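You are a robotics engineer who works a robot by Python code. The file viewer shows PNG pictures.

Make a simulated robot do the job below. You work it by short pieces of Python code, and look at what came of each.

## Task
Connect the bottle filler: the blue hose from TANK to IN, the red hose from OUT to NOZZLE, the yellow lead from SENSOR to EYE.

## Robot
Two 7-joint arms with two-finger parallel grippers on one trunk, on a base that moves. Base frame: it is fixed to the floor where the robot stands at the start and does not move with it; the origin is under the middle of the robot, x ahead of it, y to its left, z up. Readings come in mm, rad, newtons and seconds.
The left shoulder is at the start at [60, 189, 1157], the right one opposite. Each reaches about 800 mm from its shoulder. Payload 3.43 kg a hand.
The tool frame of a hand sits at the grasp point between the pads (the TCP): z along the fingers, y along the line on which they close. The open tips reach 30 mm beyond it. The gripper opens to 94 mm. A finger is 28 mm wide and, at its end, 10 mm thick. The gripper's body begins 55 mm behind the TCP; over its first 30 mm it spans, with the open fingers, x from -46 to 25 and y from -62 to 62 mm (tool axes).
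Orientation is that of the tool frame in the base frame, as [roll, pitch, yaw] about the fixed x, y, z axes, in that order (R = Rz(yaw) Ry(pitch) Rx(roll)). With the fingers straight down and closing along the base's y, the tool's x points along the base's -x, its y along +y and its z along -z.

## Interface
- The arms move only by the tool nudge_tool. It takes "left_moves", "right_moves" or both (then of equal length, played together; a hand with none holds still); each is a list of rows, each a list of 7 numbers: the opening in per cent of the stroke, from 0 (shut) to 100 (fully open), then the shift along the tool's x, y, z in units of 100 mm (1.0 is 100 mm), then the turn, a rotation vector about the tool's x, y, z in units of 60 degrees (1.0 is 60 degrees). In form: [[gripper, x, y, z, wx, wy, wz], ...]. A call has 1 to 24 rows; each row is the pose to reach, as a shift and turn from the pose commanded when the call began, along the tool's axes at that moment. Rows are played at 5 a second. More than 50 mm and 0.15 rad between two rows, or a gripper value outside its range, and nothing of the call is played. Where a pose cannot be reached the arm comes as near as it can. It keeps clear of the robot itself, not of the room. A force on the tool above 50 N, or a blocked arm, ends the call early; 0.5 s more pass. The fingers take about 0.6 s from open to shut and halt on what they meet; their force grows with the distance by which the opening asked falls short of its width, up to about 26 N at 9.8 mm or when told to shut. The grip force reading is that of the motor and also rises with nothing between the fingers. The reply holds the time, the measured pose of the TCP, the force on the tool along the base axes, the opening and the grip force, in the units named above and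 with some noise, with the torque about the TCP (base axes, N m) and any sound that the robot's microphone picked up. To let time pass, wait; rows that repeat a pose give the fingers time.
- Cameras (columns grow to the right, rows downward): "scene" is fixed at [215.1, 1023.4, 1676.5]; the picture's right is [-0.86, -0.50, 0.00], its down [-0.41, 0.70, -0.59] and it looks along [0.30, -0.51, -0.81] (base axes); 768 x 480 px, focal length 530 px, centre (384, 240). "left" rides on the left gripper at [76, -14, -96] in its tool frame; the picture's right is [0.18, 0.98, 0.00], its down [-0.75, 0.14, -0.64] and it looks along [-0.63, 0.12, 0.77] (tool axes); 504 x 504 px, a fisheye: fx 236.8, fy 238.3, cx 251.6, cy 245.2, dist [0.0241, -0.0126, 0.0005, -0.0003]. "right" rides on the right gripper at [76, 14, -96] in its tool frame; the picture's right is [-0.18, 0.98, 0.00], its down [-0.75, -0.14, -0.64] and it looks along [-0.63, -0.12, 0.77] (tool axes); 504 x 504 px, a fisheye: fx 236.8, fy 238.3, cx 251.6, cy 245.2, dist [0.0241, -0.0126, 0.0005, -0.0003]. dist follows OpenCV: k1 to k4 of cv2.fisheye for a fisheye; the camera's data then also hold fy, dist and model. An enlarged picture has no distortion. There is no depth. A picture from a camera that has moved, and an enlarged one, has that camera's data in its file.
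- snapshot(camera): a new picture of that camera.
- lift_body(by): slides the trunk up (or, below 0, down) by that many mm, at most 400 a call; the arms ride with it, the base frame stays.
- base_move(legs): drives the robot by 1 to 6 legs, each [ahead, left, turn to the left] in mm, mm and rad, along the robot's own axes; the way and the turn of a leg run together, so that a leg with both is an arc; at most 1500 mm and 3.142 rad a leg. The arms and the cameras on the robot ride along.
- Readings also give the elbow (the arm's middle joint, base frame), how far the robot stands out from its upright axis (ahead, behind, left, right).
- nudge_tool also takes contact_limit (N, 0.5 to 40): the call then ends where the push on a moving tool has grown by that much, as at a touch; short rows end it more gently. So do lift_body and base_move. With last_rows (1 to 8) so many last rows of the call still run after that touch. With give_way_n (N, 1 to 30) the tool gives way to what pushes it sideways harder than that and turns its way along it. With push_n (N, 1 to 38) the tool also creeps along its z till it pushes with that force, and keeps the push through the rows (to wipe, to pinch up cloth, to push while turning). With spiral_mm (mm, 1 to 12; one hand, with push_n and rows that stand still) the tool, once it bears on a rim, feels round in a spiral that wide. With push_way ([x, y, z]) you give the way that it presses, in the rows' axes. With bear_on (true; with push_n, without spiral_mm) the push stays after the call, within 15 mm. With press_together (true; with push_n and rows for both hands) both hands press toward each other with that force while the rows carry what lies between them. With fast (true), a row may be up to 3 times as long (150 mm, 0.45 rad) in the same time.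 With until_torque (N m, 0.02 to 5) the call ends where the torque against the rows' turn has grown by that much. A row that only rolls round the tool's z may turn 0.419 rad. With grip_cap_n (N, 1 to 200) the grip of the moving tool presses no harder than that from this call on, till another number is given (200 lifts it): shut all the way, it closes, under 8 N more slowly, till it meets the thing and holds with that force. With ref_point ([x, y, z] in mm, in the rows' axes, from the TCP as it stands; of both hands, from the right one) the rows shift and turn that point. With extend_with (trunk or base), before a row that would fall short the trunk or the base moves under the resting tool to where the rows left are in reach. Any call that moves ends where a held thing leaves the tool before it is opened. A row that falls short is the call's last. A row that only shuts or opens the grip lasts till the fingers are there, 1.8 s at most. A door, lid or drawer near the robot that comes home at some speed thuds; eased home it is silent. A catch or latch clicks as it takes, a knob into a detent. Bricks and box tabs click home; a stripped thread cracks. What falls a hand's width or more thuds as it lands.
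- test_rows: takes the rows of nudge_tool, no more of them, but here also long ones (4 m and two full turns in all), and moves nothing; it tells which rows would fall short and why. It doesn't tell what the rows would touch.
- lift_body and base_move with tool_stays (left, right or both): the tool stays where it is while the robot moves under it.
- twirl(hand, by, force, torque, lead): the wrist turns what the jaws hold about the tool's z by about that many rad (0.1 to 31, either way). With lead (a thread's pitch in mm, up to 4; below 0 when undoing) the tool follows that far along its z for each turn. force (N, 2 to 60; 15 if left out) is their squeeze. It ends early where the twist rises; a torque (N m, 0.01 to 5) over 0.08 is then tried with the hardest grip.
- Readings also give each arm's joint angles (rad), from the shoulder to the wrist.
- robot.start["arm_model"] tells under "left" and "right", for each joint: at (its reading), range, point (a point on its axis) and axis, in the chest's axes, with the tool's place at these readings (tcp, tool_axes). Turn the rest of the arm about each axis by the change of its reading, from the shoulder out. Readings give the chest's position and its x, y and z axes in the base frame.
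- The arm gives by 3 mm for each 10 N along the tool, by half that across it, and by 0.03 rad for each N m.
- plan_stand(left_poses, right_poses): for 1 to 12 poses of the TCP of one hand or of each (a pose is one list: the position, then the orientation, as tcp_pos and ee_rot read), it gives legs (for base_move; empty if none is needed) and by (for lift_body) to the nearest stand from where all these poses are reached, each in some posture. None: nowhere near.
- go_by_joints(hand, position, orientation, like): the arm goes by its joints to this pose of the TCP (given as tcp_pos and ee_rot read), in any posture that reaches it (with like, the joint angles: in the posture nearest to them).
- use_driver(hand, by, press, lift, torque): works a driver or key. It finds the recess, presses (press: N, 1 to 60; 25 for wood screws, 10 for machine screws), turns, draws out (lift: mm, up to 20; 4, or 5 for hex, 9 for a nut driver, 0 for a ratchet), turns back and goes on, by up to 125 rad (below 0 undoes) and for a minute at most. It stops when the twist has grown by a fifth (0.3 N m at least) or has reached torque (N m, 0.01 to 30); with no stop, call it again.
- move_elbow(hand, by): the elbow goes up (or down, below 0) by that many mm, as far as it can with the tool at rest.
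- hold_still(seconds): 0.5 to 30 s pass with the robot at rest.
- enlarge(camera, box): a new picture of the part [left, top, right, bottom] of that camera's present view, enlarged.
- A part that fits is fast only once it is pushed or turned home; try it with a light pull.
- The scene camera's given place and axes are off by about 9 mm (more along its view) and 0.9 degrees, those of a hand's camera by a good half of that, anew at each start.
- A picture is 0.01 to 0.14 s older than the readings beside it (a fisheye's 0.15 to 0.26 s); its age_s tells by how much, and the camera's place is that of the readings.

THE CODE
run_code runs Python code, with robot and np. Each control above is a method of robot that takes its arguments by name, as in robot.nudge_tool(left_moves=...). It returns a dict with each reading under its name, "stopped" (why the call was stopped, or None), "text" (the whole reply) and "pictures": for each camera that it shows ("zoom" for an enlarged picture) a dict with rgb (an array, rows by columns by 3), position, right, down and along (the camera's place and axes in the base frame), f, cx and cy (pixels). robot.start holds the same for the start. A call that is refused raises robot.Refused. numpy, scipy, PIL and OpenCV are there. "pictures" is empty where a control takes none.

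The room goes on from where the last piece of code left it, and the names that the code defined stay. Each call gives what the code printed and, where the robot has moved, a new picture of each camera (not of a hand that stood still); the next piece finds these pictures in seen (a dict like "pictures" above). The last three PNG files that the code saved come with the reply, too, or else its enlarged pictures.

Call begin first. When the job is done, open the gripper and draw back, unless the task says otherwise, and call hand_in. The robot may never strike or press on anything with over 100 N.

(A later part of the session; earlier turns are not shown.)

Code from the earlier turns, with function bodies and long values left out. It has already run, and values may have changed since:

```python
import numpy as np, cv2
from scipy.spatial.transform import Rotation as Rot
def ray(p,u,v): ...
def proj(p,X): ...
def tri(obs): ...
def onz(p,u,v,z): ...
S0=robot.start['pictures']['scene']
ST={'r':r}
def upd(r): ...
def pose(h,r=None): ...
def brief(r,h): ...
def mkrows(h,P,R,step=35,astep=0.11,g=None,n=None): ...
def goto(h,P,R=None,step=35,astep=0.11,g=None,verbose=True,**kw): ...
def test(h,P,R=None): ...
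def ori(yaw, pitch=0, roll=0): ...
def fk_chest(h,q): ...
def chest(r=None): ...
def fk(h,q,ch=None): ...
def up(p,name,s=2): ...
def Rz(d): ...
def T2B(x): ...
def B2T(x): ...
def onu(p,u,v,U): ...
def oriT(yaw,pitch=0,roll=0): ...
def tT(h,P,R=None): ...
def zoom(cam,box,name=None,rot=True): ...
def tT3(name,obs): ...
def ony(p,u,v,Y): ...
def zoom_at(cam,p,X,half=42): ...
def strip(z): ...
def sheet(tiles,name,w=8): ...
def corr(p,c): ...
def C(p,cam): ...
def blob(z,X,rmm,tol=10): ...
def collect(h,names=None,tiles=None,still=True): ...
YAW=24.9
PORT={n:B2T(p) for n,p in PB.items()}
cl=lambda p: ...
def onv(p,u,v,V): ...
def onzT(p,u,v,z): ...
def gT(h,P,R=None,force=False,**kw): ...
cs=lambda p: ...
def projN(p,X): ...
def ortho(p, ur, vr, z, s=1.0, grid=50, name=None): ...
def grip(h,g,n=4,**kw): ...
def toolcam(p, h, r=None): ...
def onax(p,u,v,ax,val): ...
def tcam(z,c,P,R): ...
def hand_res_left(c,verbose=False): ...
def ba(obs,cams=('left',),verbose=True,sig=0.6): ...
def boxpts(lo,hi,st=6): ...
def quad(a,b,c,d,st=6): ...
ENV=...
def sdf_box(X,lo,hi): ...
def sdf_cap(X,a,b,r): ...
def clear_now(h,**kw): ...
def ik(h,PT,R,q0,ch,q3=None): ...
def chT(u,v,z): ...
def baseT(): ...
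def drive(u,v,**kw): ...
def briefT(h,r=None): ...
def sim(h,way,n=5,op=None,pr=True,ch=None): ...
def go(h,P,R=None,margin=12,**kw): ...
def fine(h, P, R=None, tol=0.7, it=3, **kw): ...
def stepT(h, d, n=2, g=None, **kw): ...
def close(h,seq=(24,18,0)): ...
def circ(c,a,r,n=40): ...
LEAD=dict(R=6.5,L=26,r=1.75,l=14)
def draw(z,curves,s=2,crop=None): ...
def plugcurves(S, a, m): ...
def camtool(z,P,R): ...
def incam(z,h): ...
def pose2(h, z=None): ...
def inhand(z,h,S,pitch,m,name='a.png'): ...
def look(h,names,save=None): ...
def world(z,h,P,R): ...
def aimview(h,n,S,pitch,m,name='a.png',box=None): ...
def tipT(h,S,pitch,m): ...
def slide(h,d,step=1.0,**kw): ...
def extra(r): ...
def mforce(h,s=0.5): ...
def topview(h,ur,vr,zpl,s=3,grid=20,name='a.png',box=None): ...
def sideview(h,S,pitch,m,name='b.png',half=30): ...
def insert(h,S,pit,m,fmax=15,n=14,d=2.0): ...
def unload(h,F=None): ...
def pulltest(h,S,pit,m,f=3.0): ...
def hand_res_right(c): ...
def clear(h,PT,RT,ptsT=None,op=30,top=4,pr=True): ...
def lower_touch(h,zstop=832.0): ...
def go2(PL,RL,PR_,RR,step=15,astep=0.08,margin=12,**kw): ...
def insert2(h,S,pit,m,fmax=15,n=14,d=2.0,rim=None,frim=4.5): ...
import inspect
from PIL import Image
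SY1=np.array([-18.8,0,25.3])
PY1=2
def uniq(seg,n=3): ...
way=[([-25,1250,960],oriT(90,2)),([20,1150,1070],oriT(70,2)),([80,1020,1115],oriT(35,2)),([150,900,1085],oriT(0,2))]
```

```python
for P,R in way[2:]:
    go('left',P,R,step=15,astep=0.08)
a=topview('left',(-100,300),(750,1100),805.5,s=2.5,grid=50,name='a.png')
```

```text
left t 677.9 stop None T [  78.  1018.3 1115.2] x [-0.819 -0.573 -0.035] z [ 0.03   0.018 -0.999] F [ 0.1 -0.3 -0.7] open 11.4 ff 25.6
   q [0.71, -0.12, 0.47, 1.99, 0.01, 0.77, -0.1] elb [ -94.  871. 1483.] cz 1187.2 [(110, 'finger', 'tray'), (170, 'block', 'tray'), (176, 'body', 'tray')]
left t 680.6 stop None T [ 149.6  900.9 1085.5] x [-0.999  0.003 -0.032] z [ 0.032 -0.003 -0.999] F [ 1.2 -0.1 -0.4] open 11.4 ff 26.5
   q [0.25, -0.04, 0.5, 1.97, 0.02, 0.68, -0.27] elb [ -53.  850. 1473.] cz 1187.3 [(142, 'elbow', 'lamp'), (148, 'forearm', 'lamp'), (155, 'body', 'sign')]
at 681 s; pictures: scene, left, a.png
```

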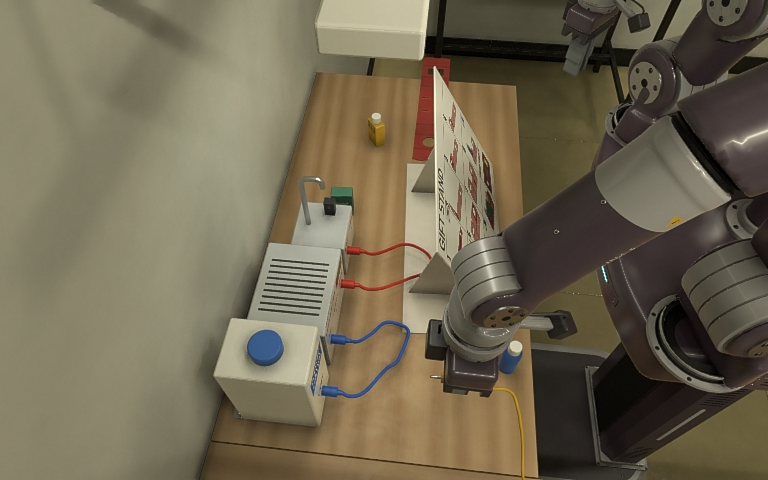

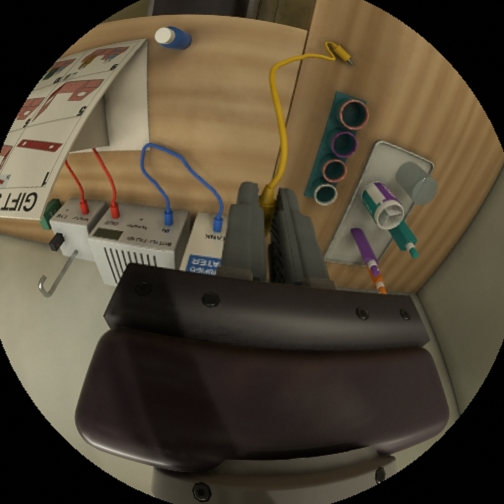

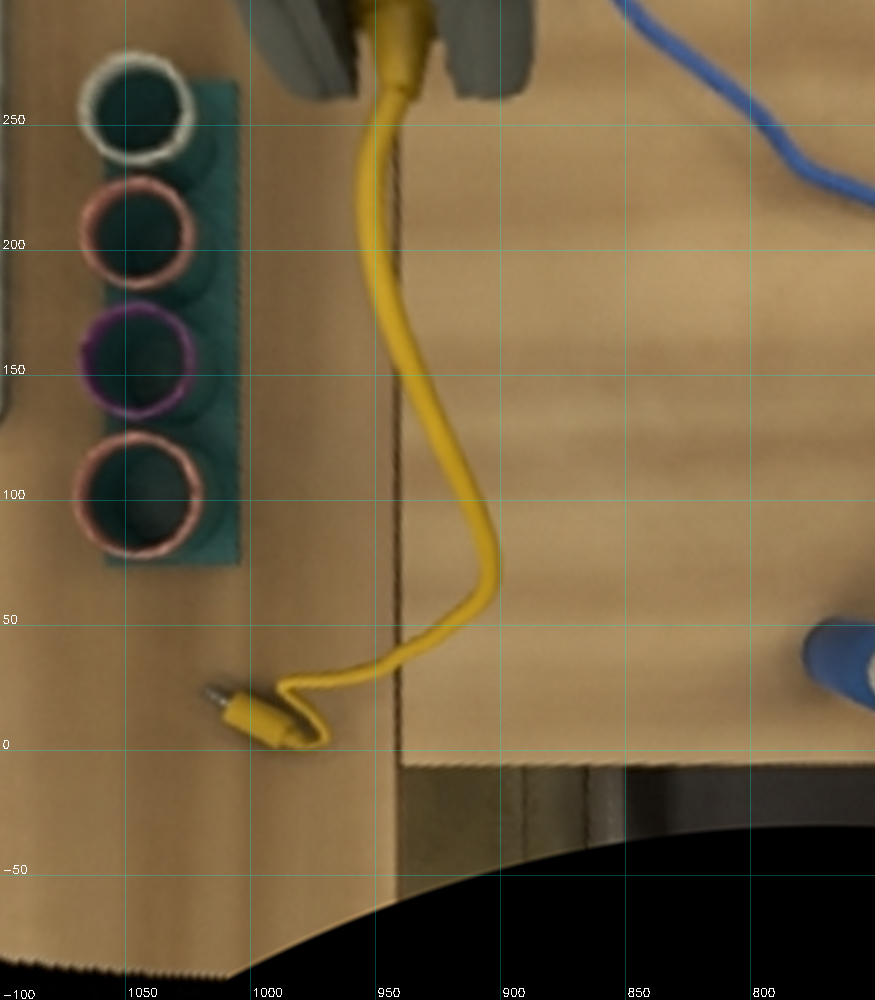

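```python
drive(-125,530,tool_stays='left')
briefT('left'); briefT('right')
way=[([240,850,1010],oriT(0,2)),([290,800,945],oriT(0,2)),([300,760,905],oriT(0,2)),([300,707,900],oriT(0,2)),([300,707,876],oriT(0,2))]
sim('left',way)
for P,R in way[:2]:
    go('left',P,R,step=12,astep=0.08)
```

```text
base None [-126.5  534.3   -0. ] [323.0, 261.0, 425.0, 423.0]
left t 684.0 stop None T [ 150.6  901.4 1084.2] x [-0.999  0.005 -0.032] z [ 0.032 -0.003 -0.999] F [-0.8  0.8 -0.5] open 11.4 ff 26.4
   q [0.72, -0.11, 0.52, 2.04, 0.04, 0.66, -0.75] elb [  -7.  771. 1477.] cz 1187.1 [(115, 'elbow', 'lamp'), (131, 'forearm', 'lamp'), (155, 'body', 'sign')]
right t 684.0 stop None T [  26.   160.8 1084. ] x [-0.769  0.64  -0.004] z [ 0.    -0.006 -1.   ] F [-0.5  0.3 -0.3] open 11.7 ff 0.1
   q [1.1, -0.32, 0.51, 2.32, -0.01, 0.62, -0.4] elb [ -59.  329. 1487.] cz 1187.1 [(187, 'finger', 'sign'), (189, 'elbow', 'lamp'), (190, 'body', 'sign')]
 sim [ 240.  850. 1010.] [0.41, 0.17, 0.6, 1.86, 0.03, 0.48, -0.44] 0.0 [(75, 'elbow', 'lamp'), (88, 'body', 'sign'), (89, 'finger', 'tank')]
 sim [290. 800. 945.] [0.23, 0.4, 0.64, 1.69, 0.02, 0.38, -0.24] 0.0 [(16, 'block', 'tank'), (34, 'body', 'tank'), (39, 'finger', 'tank')]
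 sim [300. 760. 905.] [0.11, 0.51, 0.67, 1.62, 0.01, 0.3, -0.12] 0.0 [(10, 'block', 'tank'), (23, 'body', 'tank'), (28, 'cam', 'sign')]
 sim [300. 707. 900.] [-0.04, 0.52, 0.68, 1.62, -0.0, 0.29, 0.04] 0.0 [(23, 'cam', 'sign'), (28, 'body', 'tank'), (29, 'finger', 'pump')]
 sim [300. 707. 876.] [-0.04, 0.59, 0.7, 1.58, -0.0, 0.25, 0.04] 0.0 [(14, 'block', 'pump'), (25, 'body', 'pump'), (26, 'cam', 'sign')]
left t 687.2 stop None T [ 240.   851.2 1010.2] x [-0.999 -0.004 -0.037] z [ 0.037  0.001 -0.999] F [ 0.2  0.8 -0.7] open 11.4 ff 26.1
   q [0.42, 0.16, 0.6, 1.86, 0.03, 0.48, -0.44] elb [  82.  783. 1436.] cz 1187.5 [(74, 'elbow', 'lamp'), (89, 'body', 'sign'), (89, 'finger', 'tank')]
left t 689.4 stop None T [290.5 797.9 944.9] x [-0.999  0.004 -0.034] z [ 0.034  0.002 -0.999] F [-0.3  0.3  0.1] open 11.4 ff 25.9
   q [0.22, 0.4, 0.64, 1.69, 0.01, 0.38, -0.24] elb [ 146.  766. 1385.] cz 1187.5 [(16, 'block', 'tank'), (33, 'body', 'tank'), (39, 'cam', 'sign')]
at 690 s; pictures: scene, right, left
```

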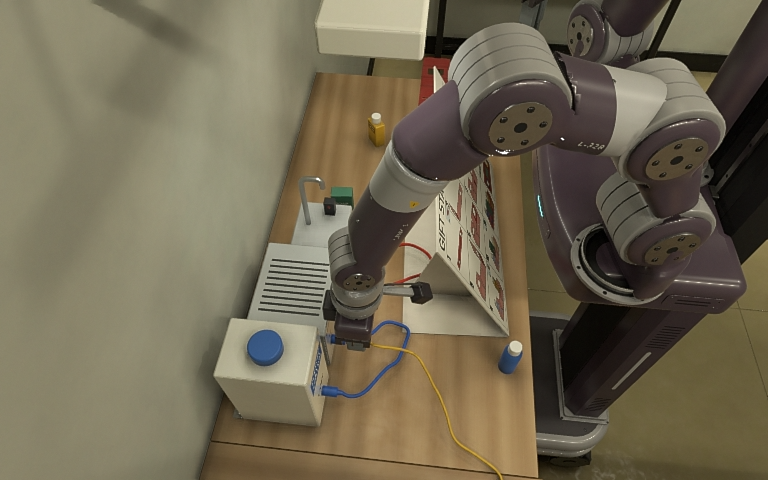

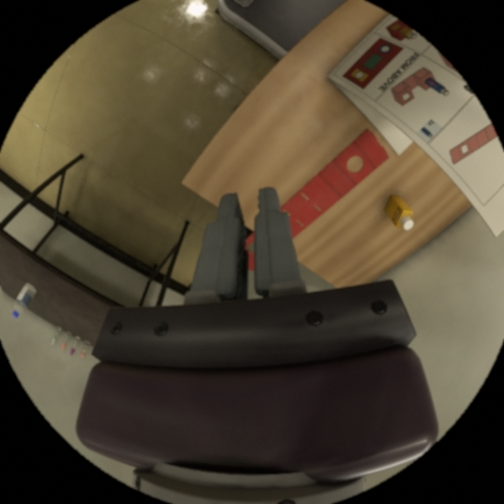

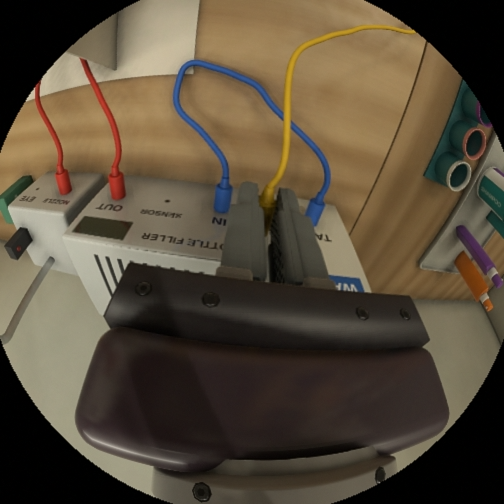

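```python
way=[([292,770,935],oriT(0,2)),([299,745,903],oriT(0,2)),([300,707,898],oriT(0,2))]
sim('left',way)
for P,R in way:
    go('left',P,R,step=8,contact_limit=6)
    assert not ST['r']['stopped']
look('left',['SENSOR','OUT'],save='b.png')
go('left',[300,706,877],oriT(0,2),step=6,contact_limit=5)
fine('left',[300,706,877],oriT(0,2))
zz=aimview('left','SENSOR',SY1,PY1,LEAD)
```

```text
sim [292. 770. 935.] [0.15, 0.42, 0.66, 1.69, 0.02, 0.34, -0.16] 0.0 [(14, 'block', 'tank'), (17, 'cam', 'sign'), (27, 'camarm', 'sign')]
 sim [299. 745. 903.] [0.08, 0.51, 0.68, 1.63, 0.01, 0.29, -0.09] 0.0 [(17, 'cam', 'sign'), (26, 'camarm', 'sign'), (28, 'body', 'tank')]
 sim [300. 707. 898.] [-0.03, 0.52, 0.68, 1.62, -0.0, 0.28, 0.03] 0.0 [(23, 'cam', 'sign'), (30, 'camarm', 'sign'), (30, 'finger', 'pump')]
left t 691.1 stop None T [292.5 769.9 935.3] x [-0.999  0.006 -0.034] z [ 0.034  0.004 -0.999] F [-1.1 -0.5 -0.2] open 11.4 ff 26.2
   q [0.14, 0.41, 0.66, 1.69, 0.01, 0.35, -0.15] elb [ 153.  749. 1380.] cz 1187.5 [(18, 'cam', 'sign'), (26, 'block', 'tank'), (27, 'camarm', 'sign')]
left t 693.4 stop None T [297.8 745.7 902.4] x [-0.999 -0.007 -0.032] z [ 0.032 -0.006 -0.999] F [ 0.2 -0.1 -1. ] open 11.4 ff 26.5
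   q [0.08, 0.5, 0.68, 1.63, 0.03, 0.29, -0.09] elb [ 172.  736. 1355.] cz 1187.5 [(23, 'cam', 'sign'), (31, 'camarm', 'sign'), (32, 'body', 'tank')]
left t 695.4 stop None T [300.3 707.  898.7] x [-0.999  0.003 -0.036] z [ 0.036 -0.001 -0.999] F [ 0.7  0.6 -0.7] open 11.4 ff 25.9
   q [-0.03, 0.52, 0.68, 1.62, 0.0, 0.28, 0.03] elb [ 175.  710. 1351.] cz 1187.5 [(24, 'cam', 'sign'), (29, 'finger', 'pump'), (31, 'camarm', 'sign')]
pose2 [300.5 707.2 899.1]
left t 697.3 stop None T [300.8 706.3 877.9] x [-0.999  0.002 -0.037] z [ 0.037 -0.001 -0.999] F [ 0.5 -0.2  0.5] open 11.4 ff 26.1
   q [-0.04, 0.58, 0.7, 1.58, 0.0, 0.24, 0.03] elb [ 185.  709. 1334.] cz 1188.4 [(16, 'block', 'pump'), (25, 'body', 'pump'), (29, 'finger', 'pump')]
left t 698.9 stop None T [299.7 706.8 877.9] x [-1.    -0.003 -0.031] z [ 0.031  0.002 -1.   ] F [-0.  -0.1 -0.8] open 11.4 ff 25.6
   q [-0.04, 0.58, 0.7, 1.59, -0.01, 0.25, 0.05] elb [ 185.  709. 1334.] cz 1188.4 [(15, 'block', 'pump'), (26, 'body', 'pump'), (30, 'finger', 'pump')]
tip [332.2 707.7 853. ] port-tip [12.1  7.6 -3.7] axis [ 1.     0.004 -0.005]
at 699 s; pictures: scene, left, b.png, a.png
```

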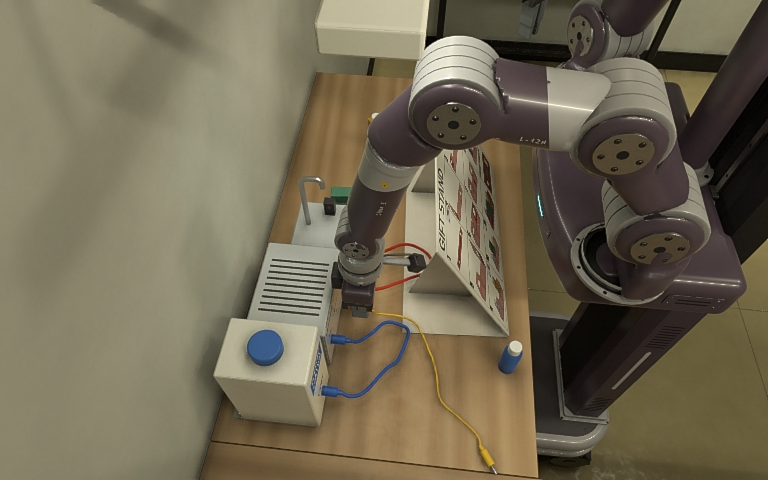

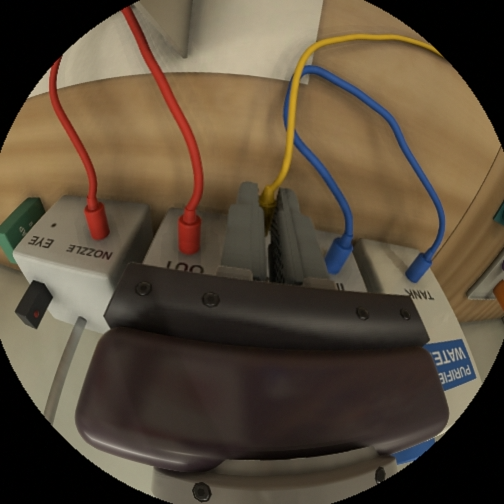

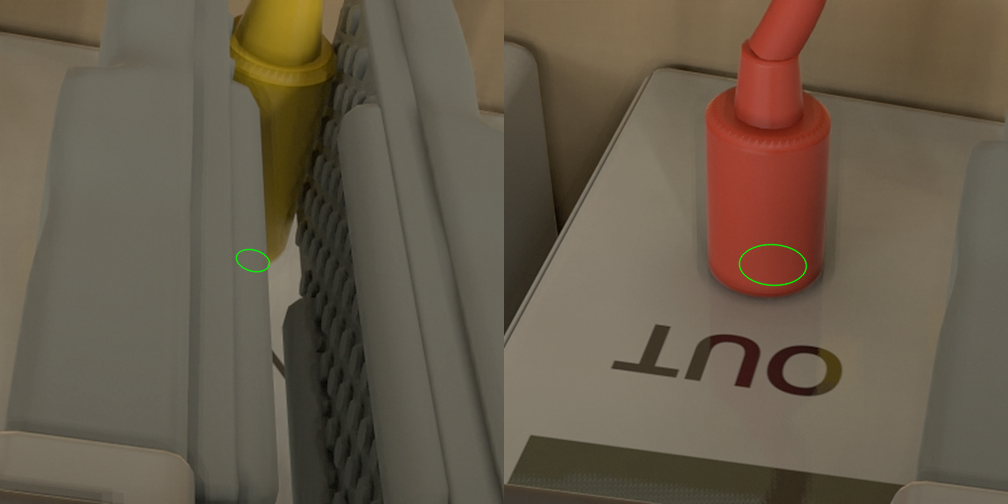

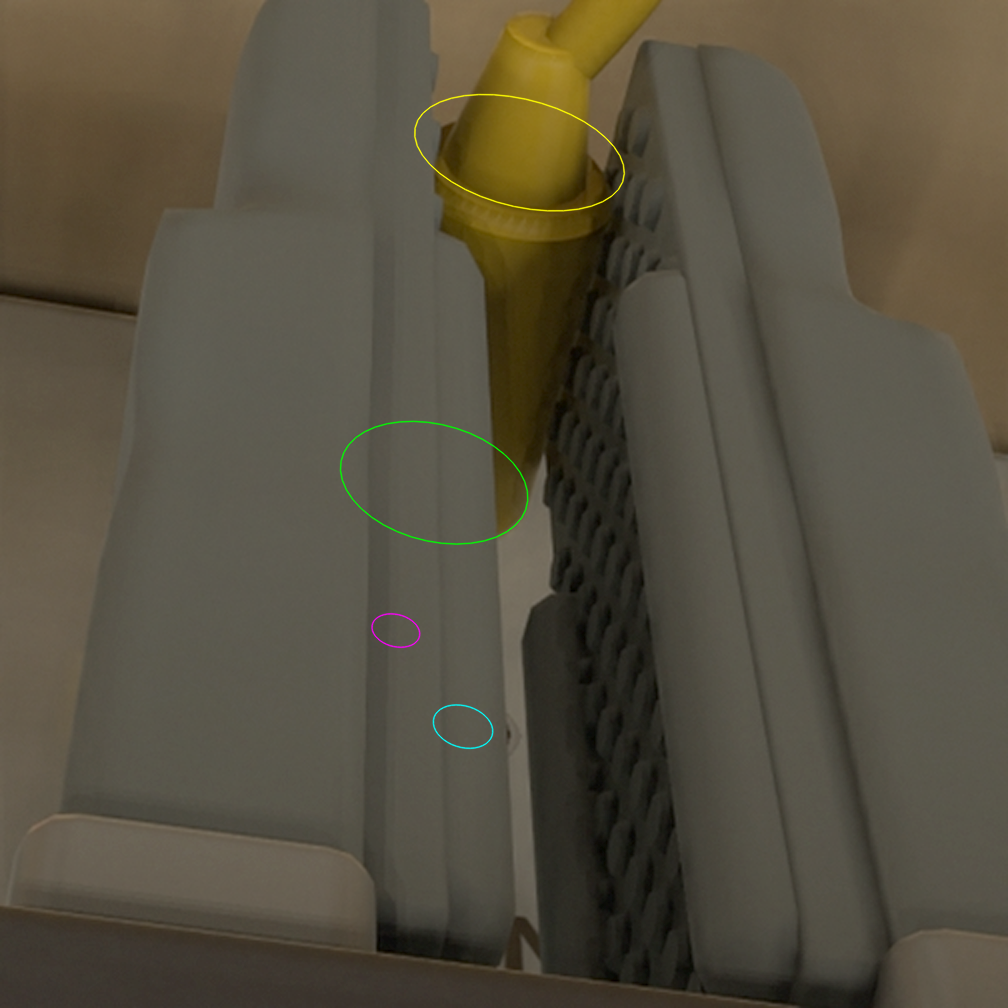

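```python
stepT('left',[0,-2.2,-2.0]); mforce('left')
zz=aimview('left','SENSOR',SY1,PY1,LEAD,box=[240,230,290,280]); zzA=zz
sideview('left',SY1,PY1,LEAD);
```

```text
tip [333.  704.6 850.5] port-tip [11.3 10.7 -1.2] axis [ 1.     0.004 -0.004]
at 700 s; pictures: scene, a.png, b.png
```

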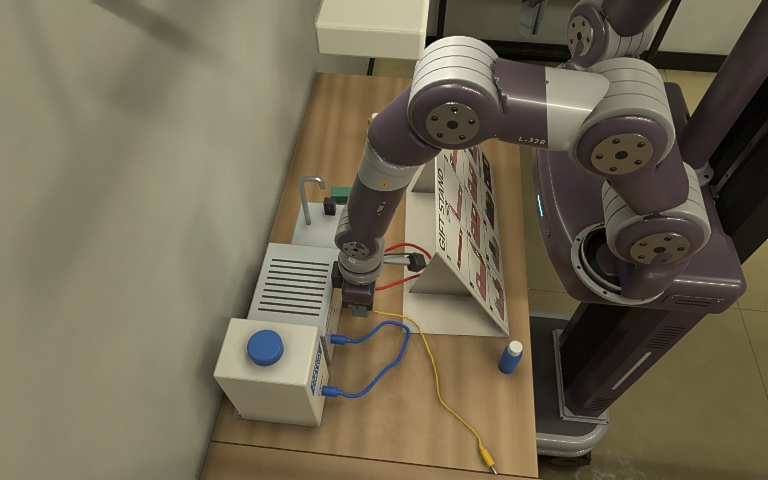

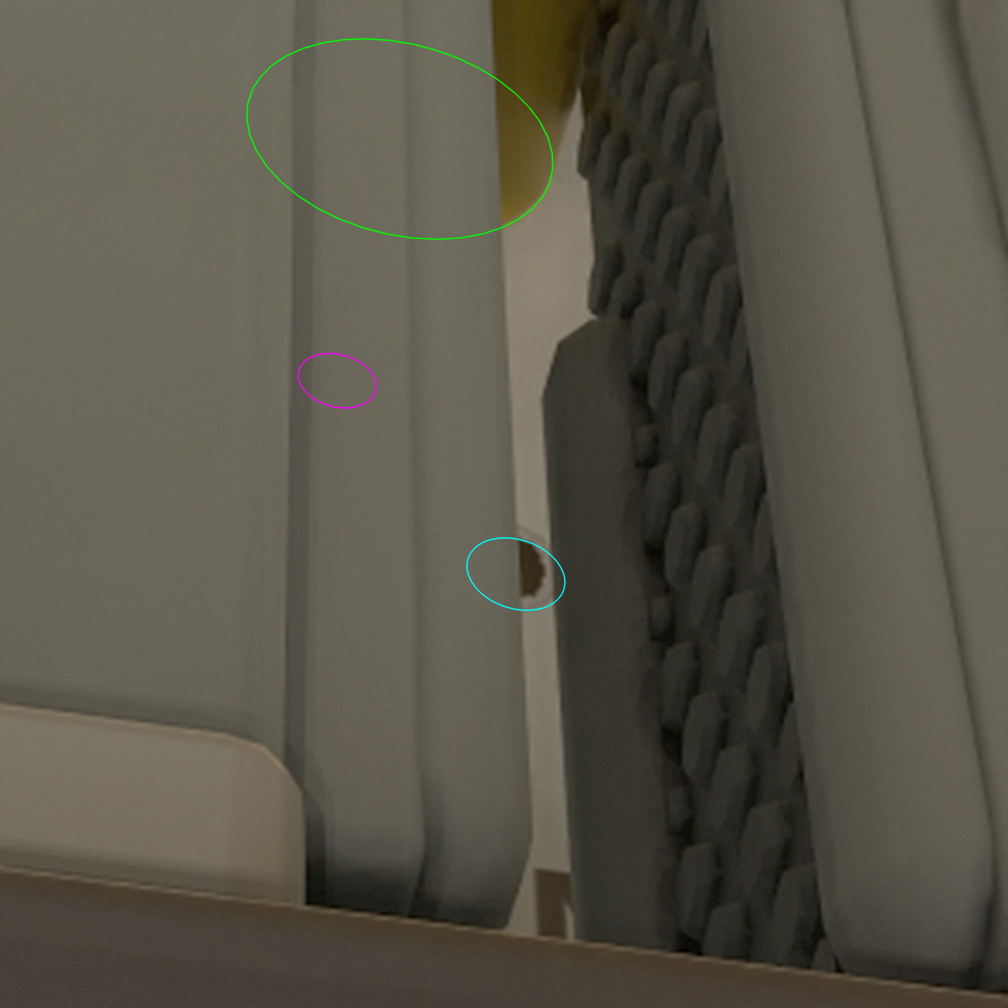

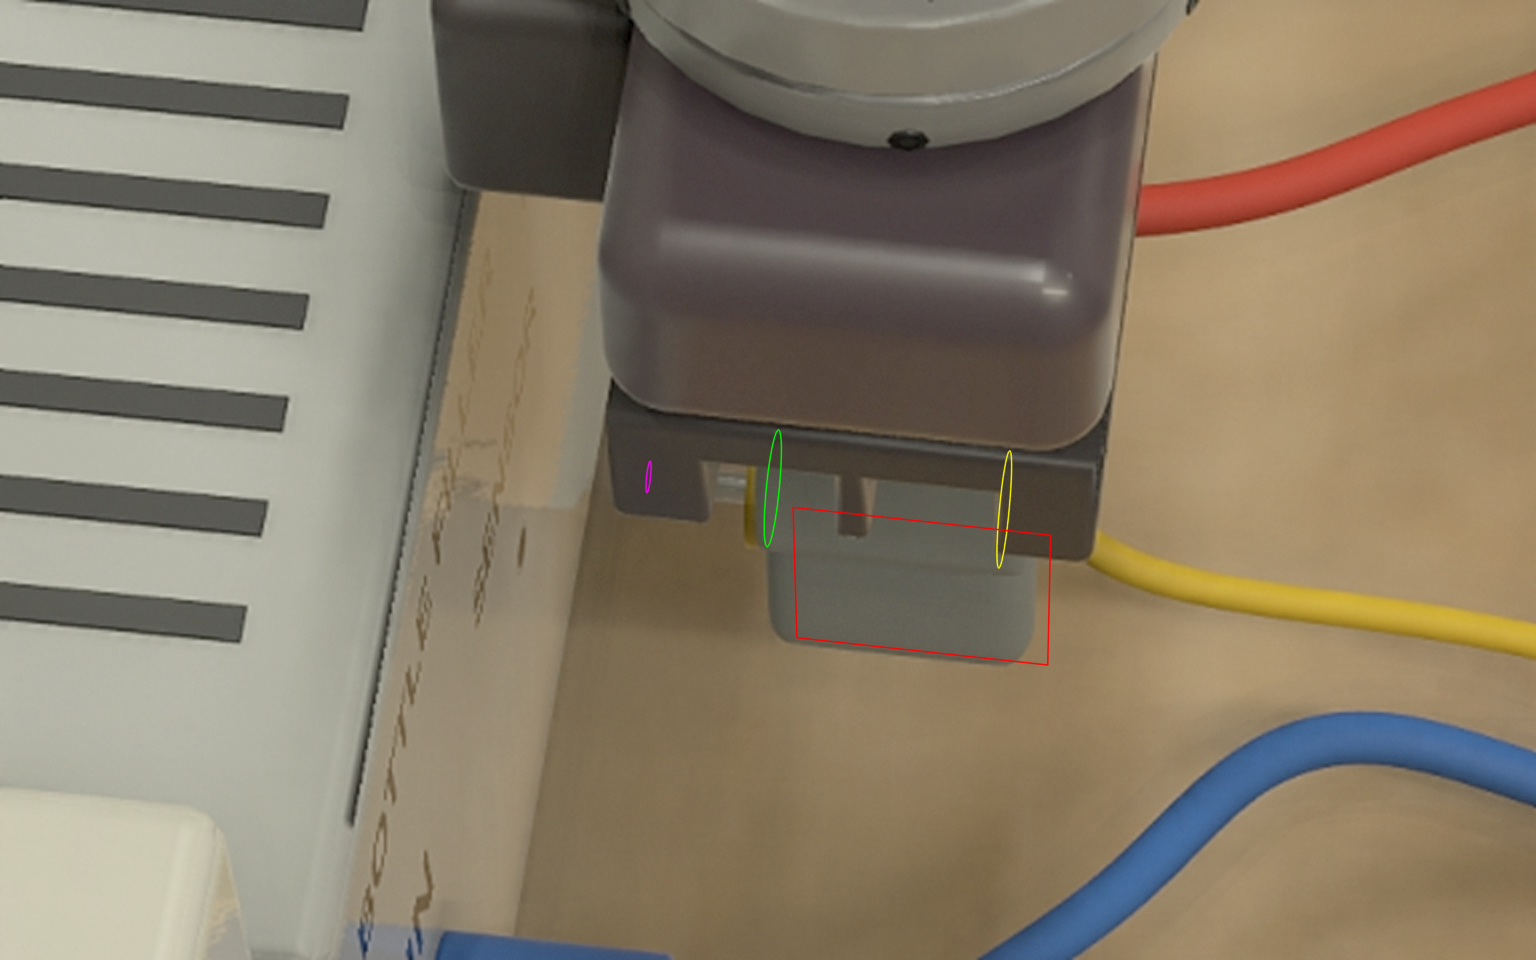

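```python
def avgpose(h,n=8):
    Ps=[];Rs=[];P2=[]
    for i in range(n):
        r=upd(robot.hold_still(seconds=0.5)); P,R=pose(h); Ps.append(B2T(P)); P_,R_=pose2(h); P2.append(B2T(P_)); Rs.append(R_)
    Ps=np.array(Ps);P2=np.array(P2); print('raw',Ps.mean(0).round(2),Ps.std(0).round(2),'p2',P2.mean(0).round(2),P2.std(0).round(2))
    return T2B(P2.mean(0)),Rot.from_matrix(Rs).mean().as_matrix()
def aim2(h,n,S,pitch,m,box,name='a.png',k=6):
    P,R=avgpose(h,k); z=zoom(h,box); zz=world(z,h,P,R)
    a=np.array([-np.cos(np.radians(pitch)),0,np.sin(np.radians(pitch))])
    cur=plugcurves(P+R@S,R@a,m)+[(circ(T2B(PORT[n]),Rz(YAW)[:,0],2.35),(0,255,255))]
    Image.fromarray(draw(zz,cur,1)).save(name)
    tip=B2T(P+R@(S+a*m['l'])); print('tip',tip.round(2),'port-tip',(PORT[n]-tip).round(2),'port px',np.round(proj(zz,T2B(PORT[n])),1))
    return zz
zA=aim2('left','SENSOR',SY1,PY1,LEAD,[240,230,290,280],'a.png')
stepT('left',[0,-2.5,0]); 
zB=aim2('left','SENSOR',SY1,PY1,LEAD,[240,230,290,280],'b.png')
```

```text
raw [298.98 704.24 875.5 ] [0.03 0.02 0.  ] p2 [299.44 704.35 875.25] [0.02 0.01 0.  ]
tip [333.   704.58 850.47] port-tip [11.3  10.68 -1.17] port px [257.4 286.5]
raw [299.19 702.05 873.78] [0.   0.   0.04] p2 [299.22 702.63 874.  ] [0.01 0.02 0.02]
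tip [332.75 702.84 849.18] port-tip [11.55 12.42  0.12] port px [275.7 300.9]
at 707 s; pictures: scene, a.png, b.png
```

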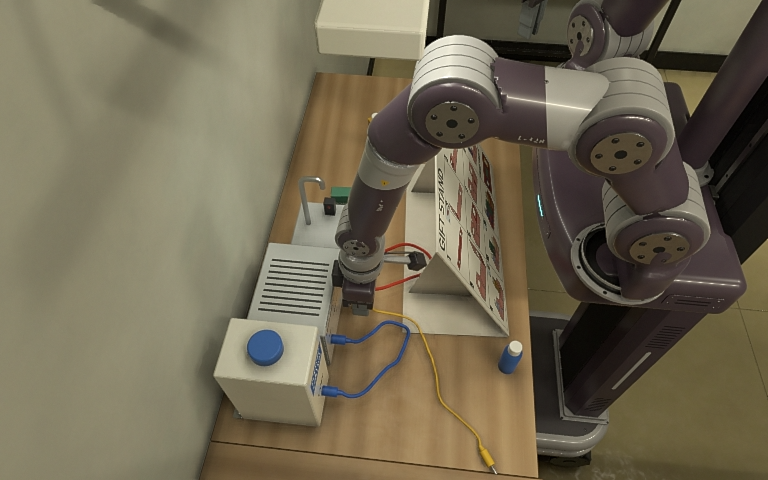

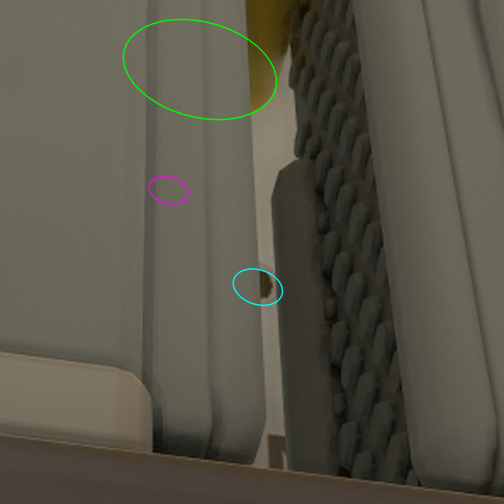

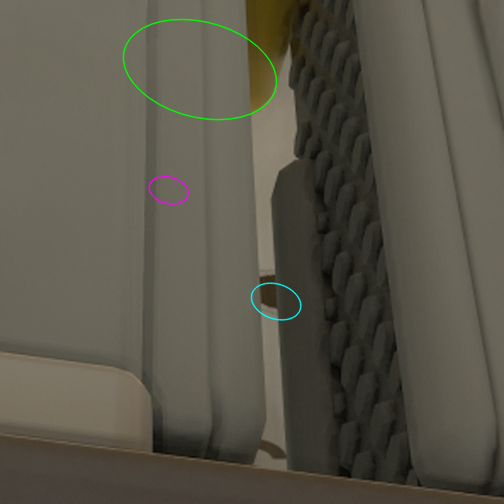

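```python
stepT('left',[5,11.7,0],n=3); print(mforce('left')); print(tipT('left',SY1,PY1,LEAD))
def scenezoom(X,half=12,name='a.png',line=True):
    u,v=proj(cs(S0),T2B(X)); z=zoom('scene',[u-half*1.6,v-half,u+half*1.6,v+half]); return z
z=scenezoom(PORT['SENSOR']+[-18,0,0],half=20)
zz=cs(z)
im=z['rgb'].copy(); print(im.shape)
p0=np.array(proj(zz,T2B(PORT['SENSOR']))); p1=np.array(proj(zz,T2B(PORT['SENSOR']+[-30,0,0]))); pv=np.array(proj(zz,T2B(PORT['SENSOR']+[0,1,0]))); pz=np.array(proj(zz,T2B(PORT['SENSOR']+[0,0,1])))
print(p0,(p1-p0)/30,pv-p0,pz-p0)
Image.fromarray(im).resize((im.shape[1]*2,im.shape[0]*2),Image.BICUBIC).save('a.png')
```

```text
[ 0.012 -0.116 -0.26 ]
[337.99  713.04  850.748]
(480, 768, 3)
[267.788 236.858] [6.69  0.654] [-1.074  5.971] [-0.469 -3.224]
at 708 s; pictures: scene, left, a.png
```

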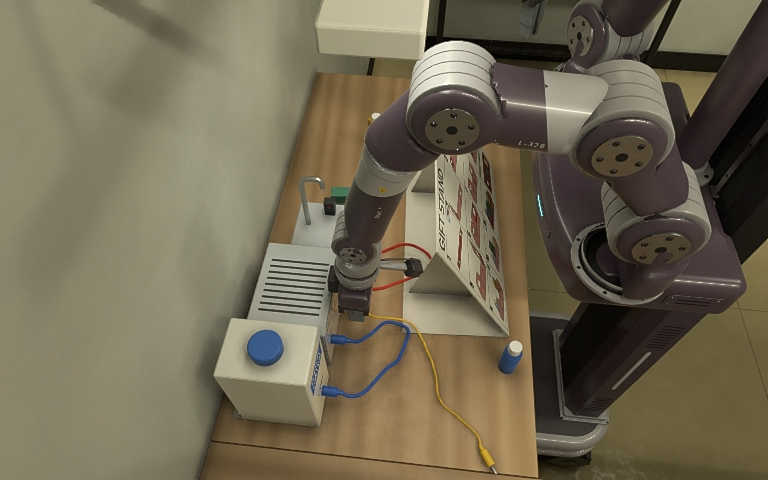

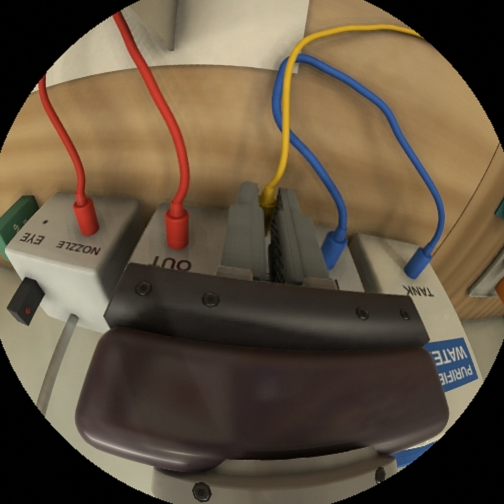

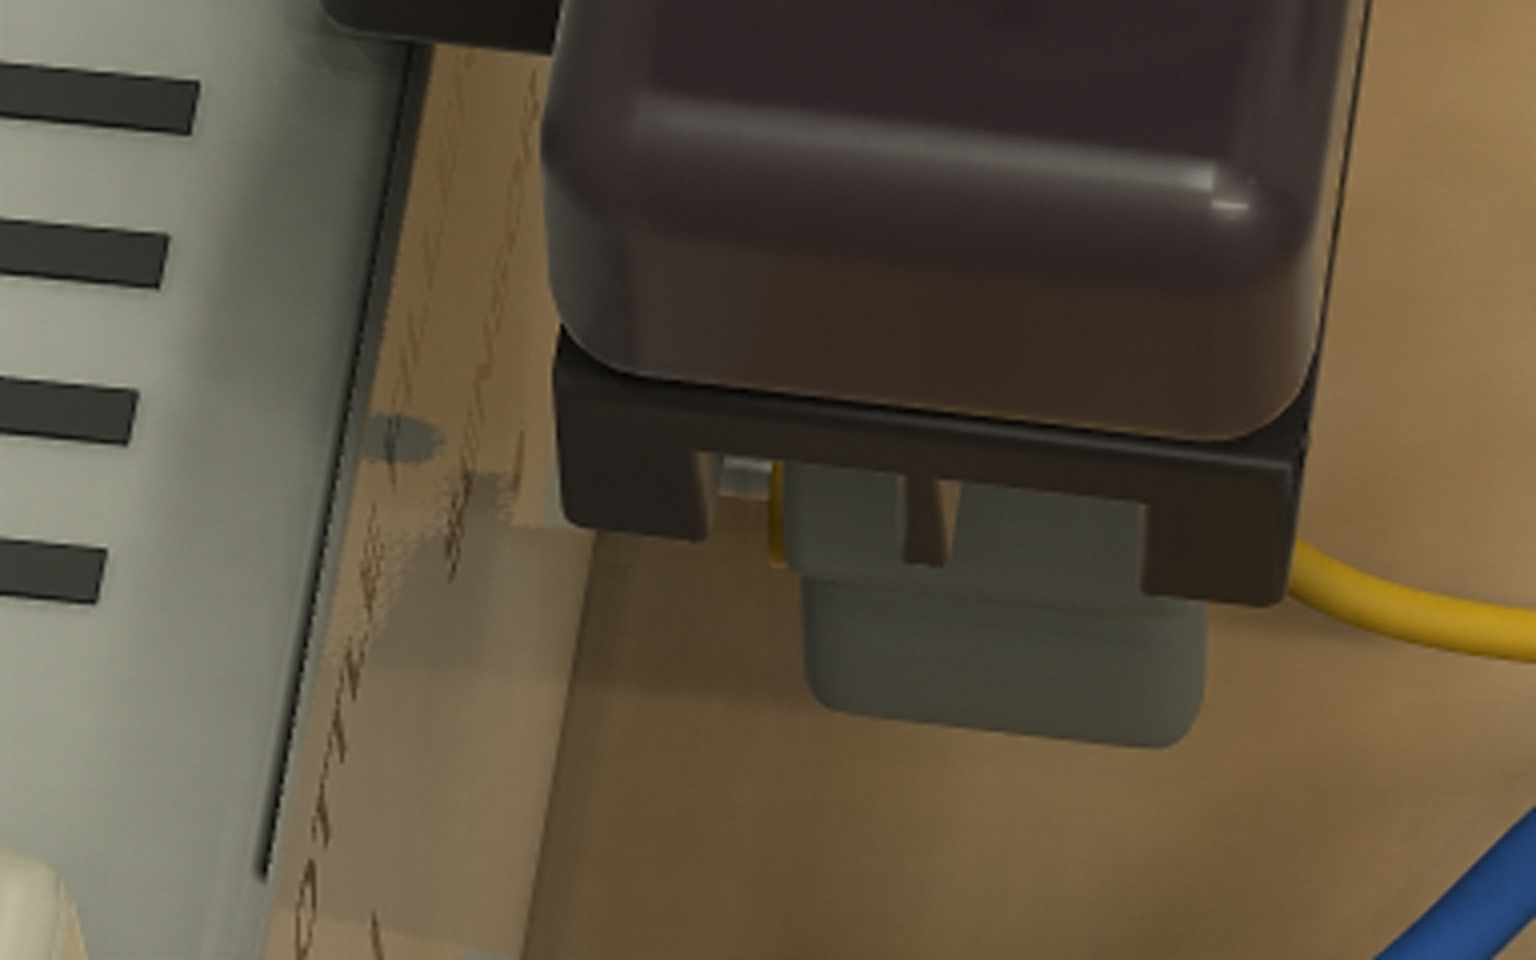

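```python
stepT('left',[2,0.8,0],n=2); print(mforce('left')); print(tipT('left',SY1,PY1,LEAD))
F=insert2('left',SY1,PY1,LEAD,fmax=8,n=9,d=1.6,rim=349,frim=3.0)
z=scenezoom(PORT['SENSOR']+[-18,0,0],half=20); im=z['rgb']
Image.fromarray(im).resize((im.shape[1]*2,im.shape[0]*2),Image.BICUBIC).save('a.png')
```

```text
[ 0.424  0.178 -0.18 ]
[339.573 714.781 851.125]
[341.8 713.6 849.6] [ 0.2 -0.3 -0.4]
[343.9 714.4 850.4] [ 0.   0.3 -0.4]
[345.  714.5 851.1] [-1.2 -0.1 -0.6]
[346.1 714.7 849.4] [-0.7 -0.6 -0.7]
[347.4 714.2 850.1] [-2.1  0.8 -0.5]
[348.5 714.5 849. ] [-3.1 -0.  -0.4]
on the rim?
left t 716.7 stop None T [314.7 714.9 873.4] x [-0.999  0.005 -0.033] z [ 0.033  0.002 -0.999] F [-2.9  0.  -0.6] open 11.4 ff 26.1
   q [-0.01, 0.63, 0.67, 1.53, -0.01, 0.28, 0.02] elb [ 190.  714. 1328.] cz 1188.4 [(10, 'block', 'pump'), (12, 'body', 'pump'), (15, 'finger', 'pump')]
at 717 s; pictures: scene, left, a.png
```

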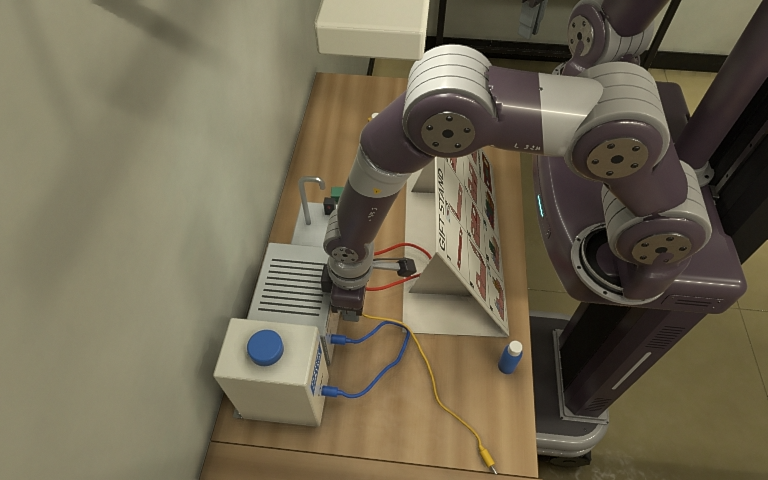

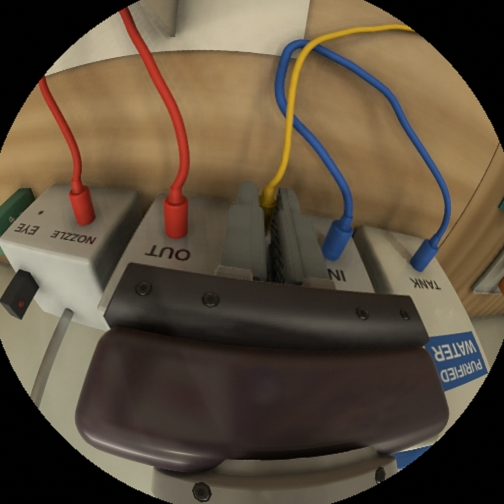

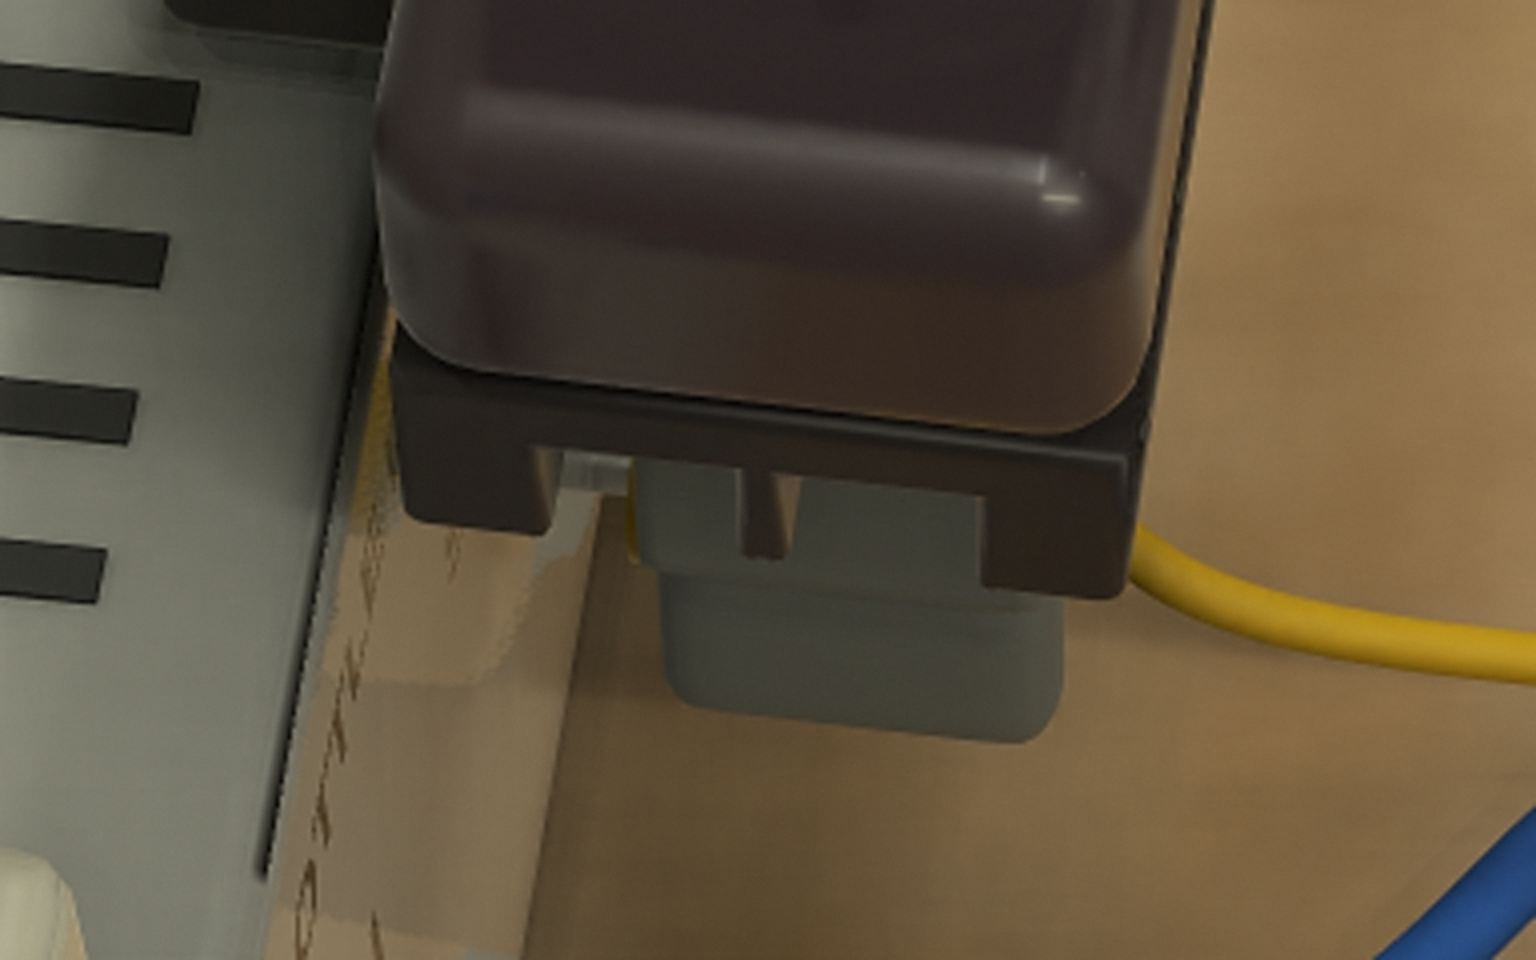

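```python
F=insert2('left',SY1,PY1,LEAD,fmax=13,n=10,d=1.6)
z=scenezoom(PORT['SENSOR']+[-18,0,0],half=20); im=z['rgb']
Image.fromarray(im).resize((im.shape[1]*2,im.shape[0]*2),Image.BICUBIC).save('a.png')
z=zoom('left',[200,150,330,280])
Image.fromarray(inhand(z,'left',SY1,PY1,LEAD)).save('b.png')
```

```text
[350.3 714.2 849.3] [-2.   0.1 -0.8]
[350.8 714.3 849.2] [-3.6  0.2 -1.1]
[352.1 715.  849.1] [-4.8 -1.5 -0.8]
[352.7 714.9 849. ] [-6.6 -0.   1.8]
[353.6 714.3 850.3] [-8.7 -0.3 -0.5]
[356.  713.6 849.9] [-6.7 -0.5 -1. ]
   text: heard: snap
[357.4 713.9 850. ] [-7.1 -0.7 -0.6]
[357.5 714.3 848.4] [-9.4 -0.1  0.1]
[357.5 714.3 848.4] [-10.7  -0.6   0.3]
[358.1 714.4 848.6] [-14.9   1.4   0.6]
left t 729.0 stop None T [324.6 713.8 873.4] x [-1.     0.003 -0.019] z [ 0.019  0.003 -1.   ] F [-14.4   1.6   1. ] open 11.4 ff 25.8
   q [-0.02, 0.66, 0.64, 1.48, -0.01, 0.33, 0.02] elb [ 193.  715. 1322.] cz 1186.8 [(5, 'finger', 'pump'), (10, 'block', 'pump'), (10, 'body', 'pump')]
at 729 s; pictures: scene, left, a.png, b.png
```

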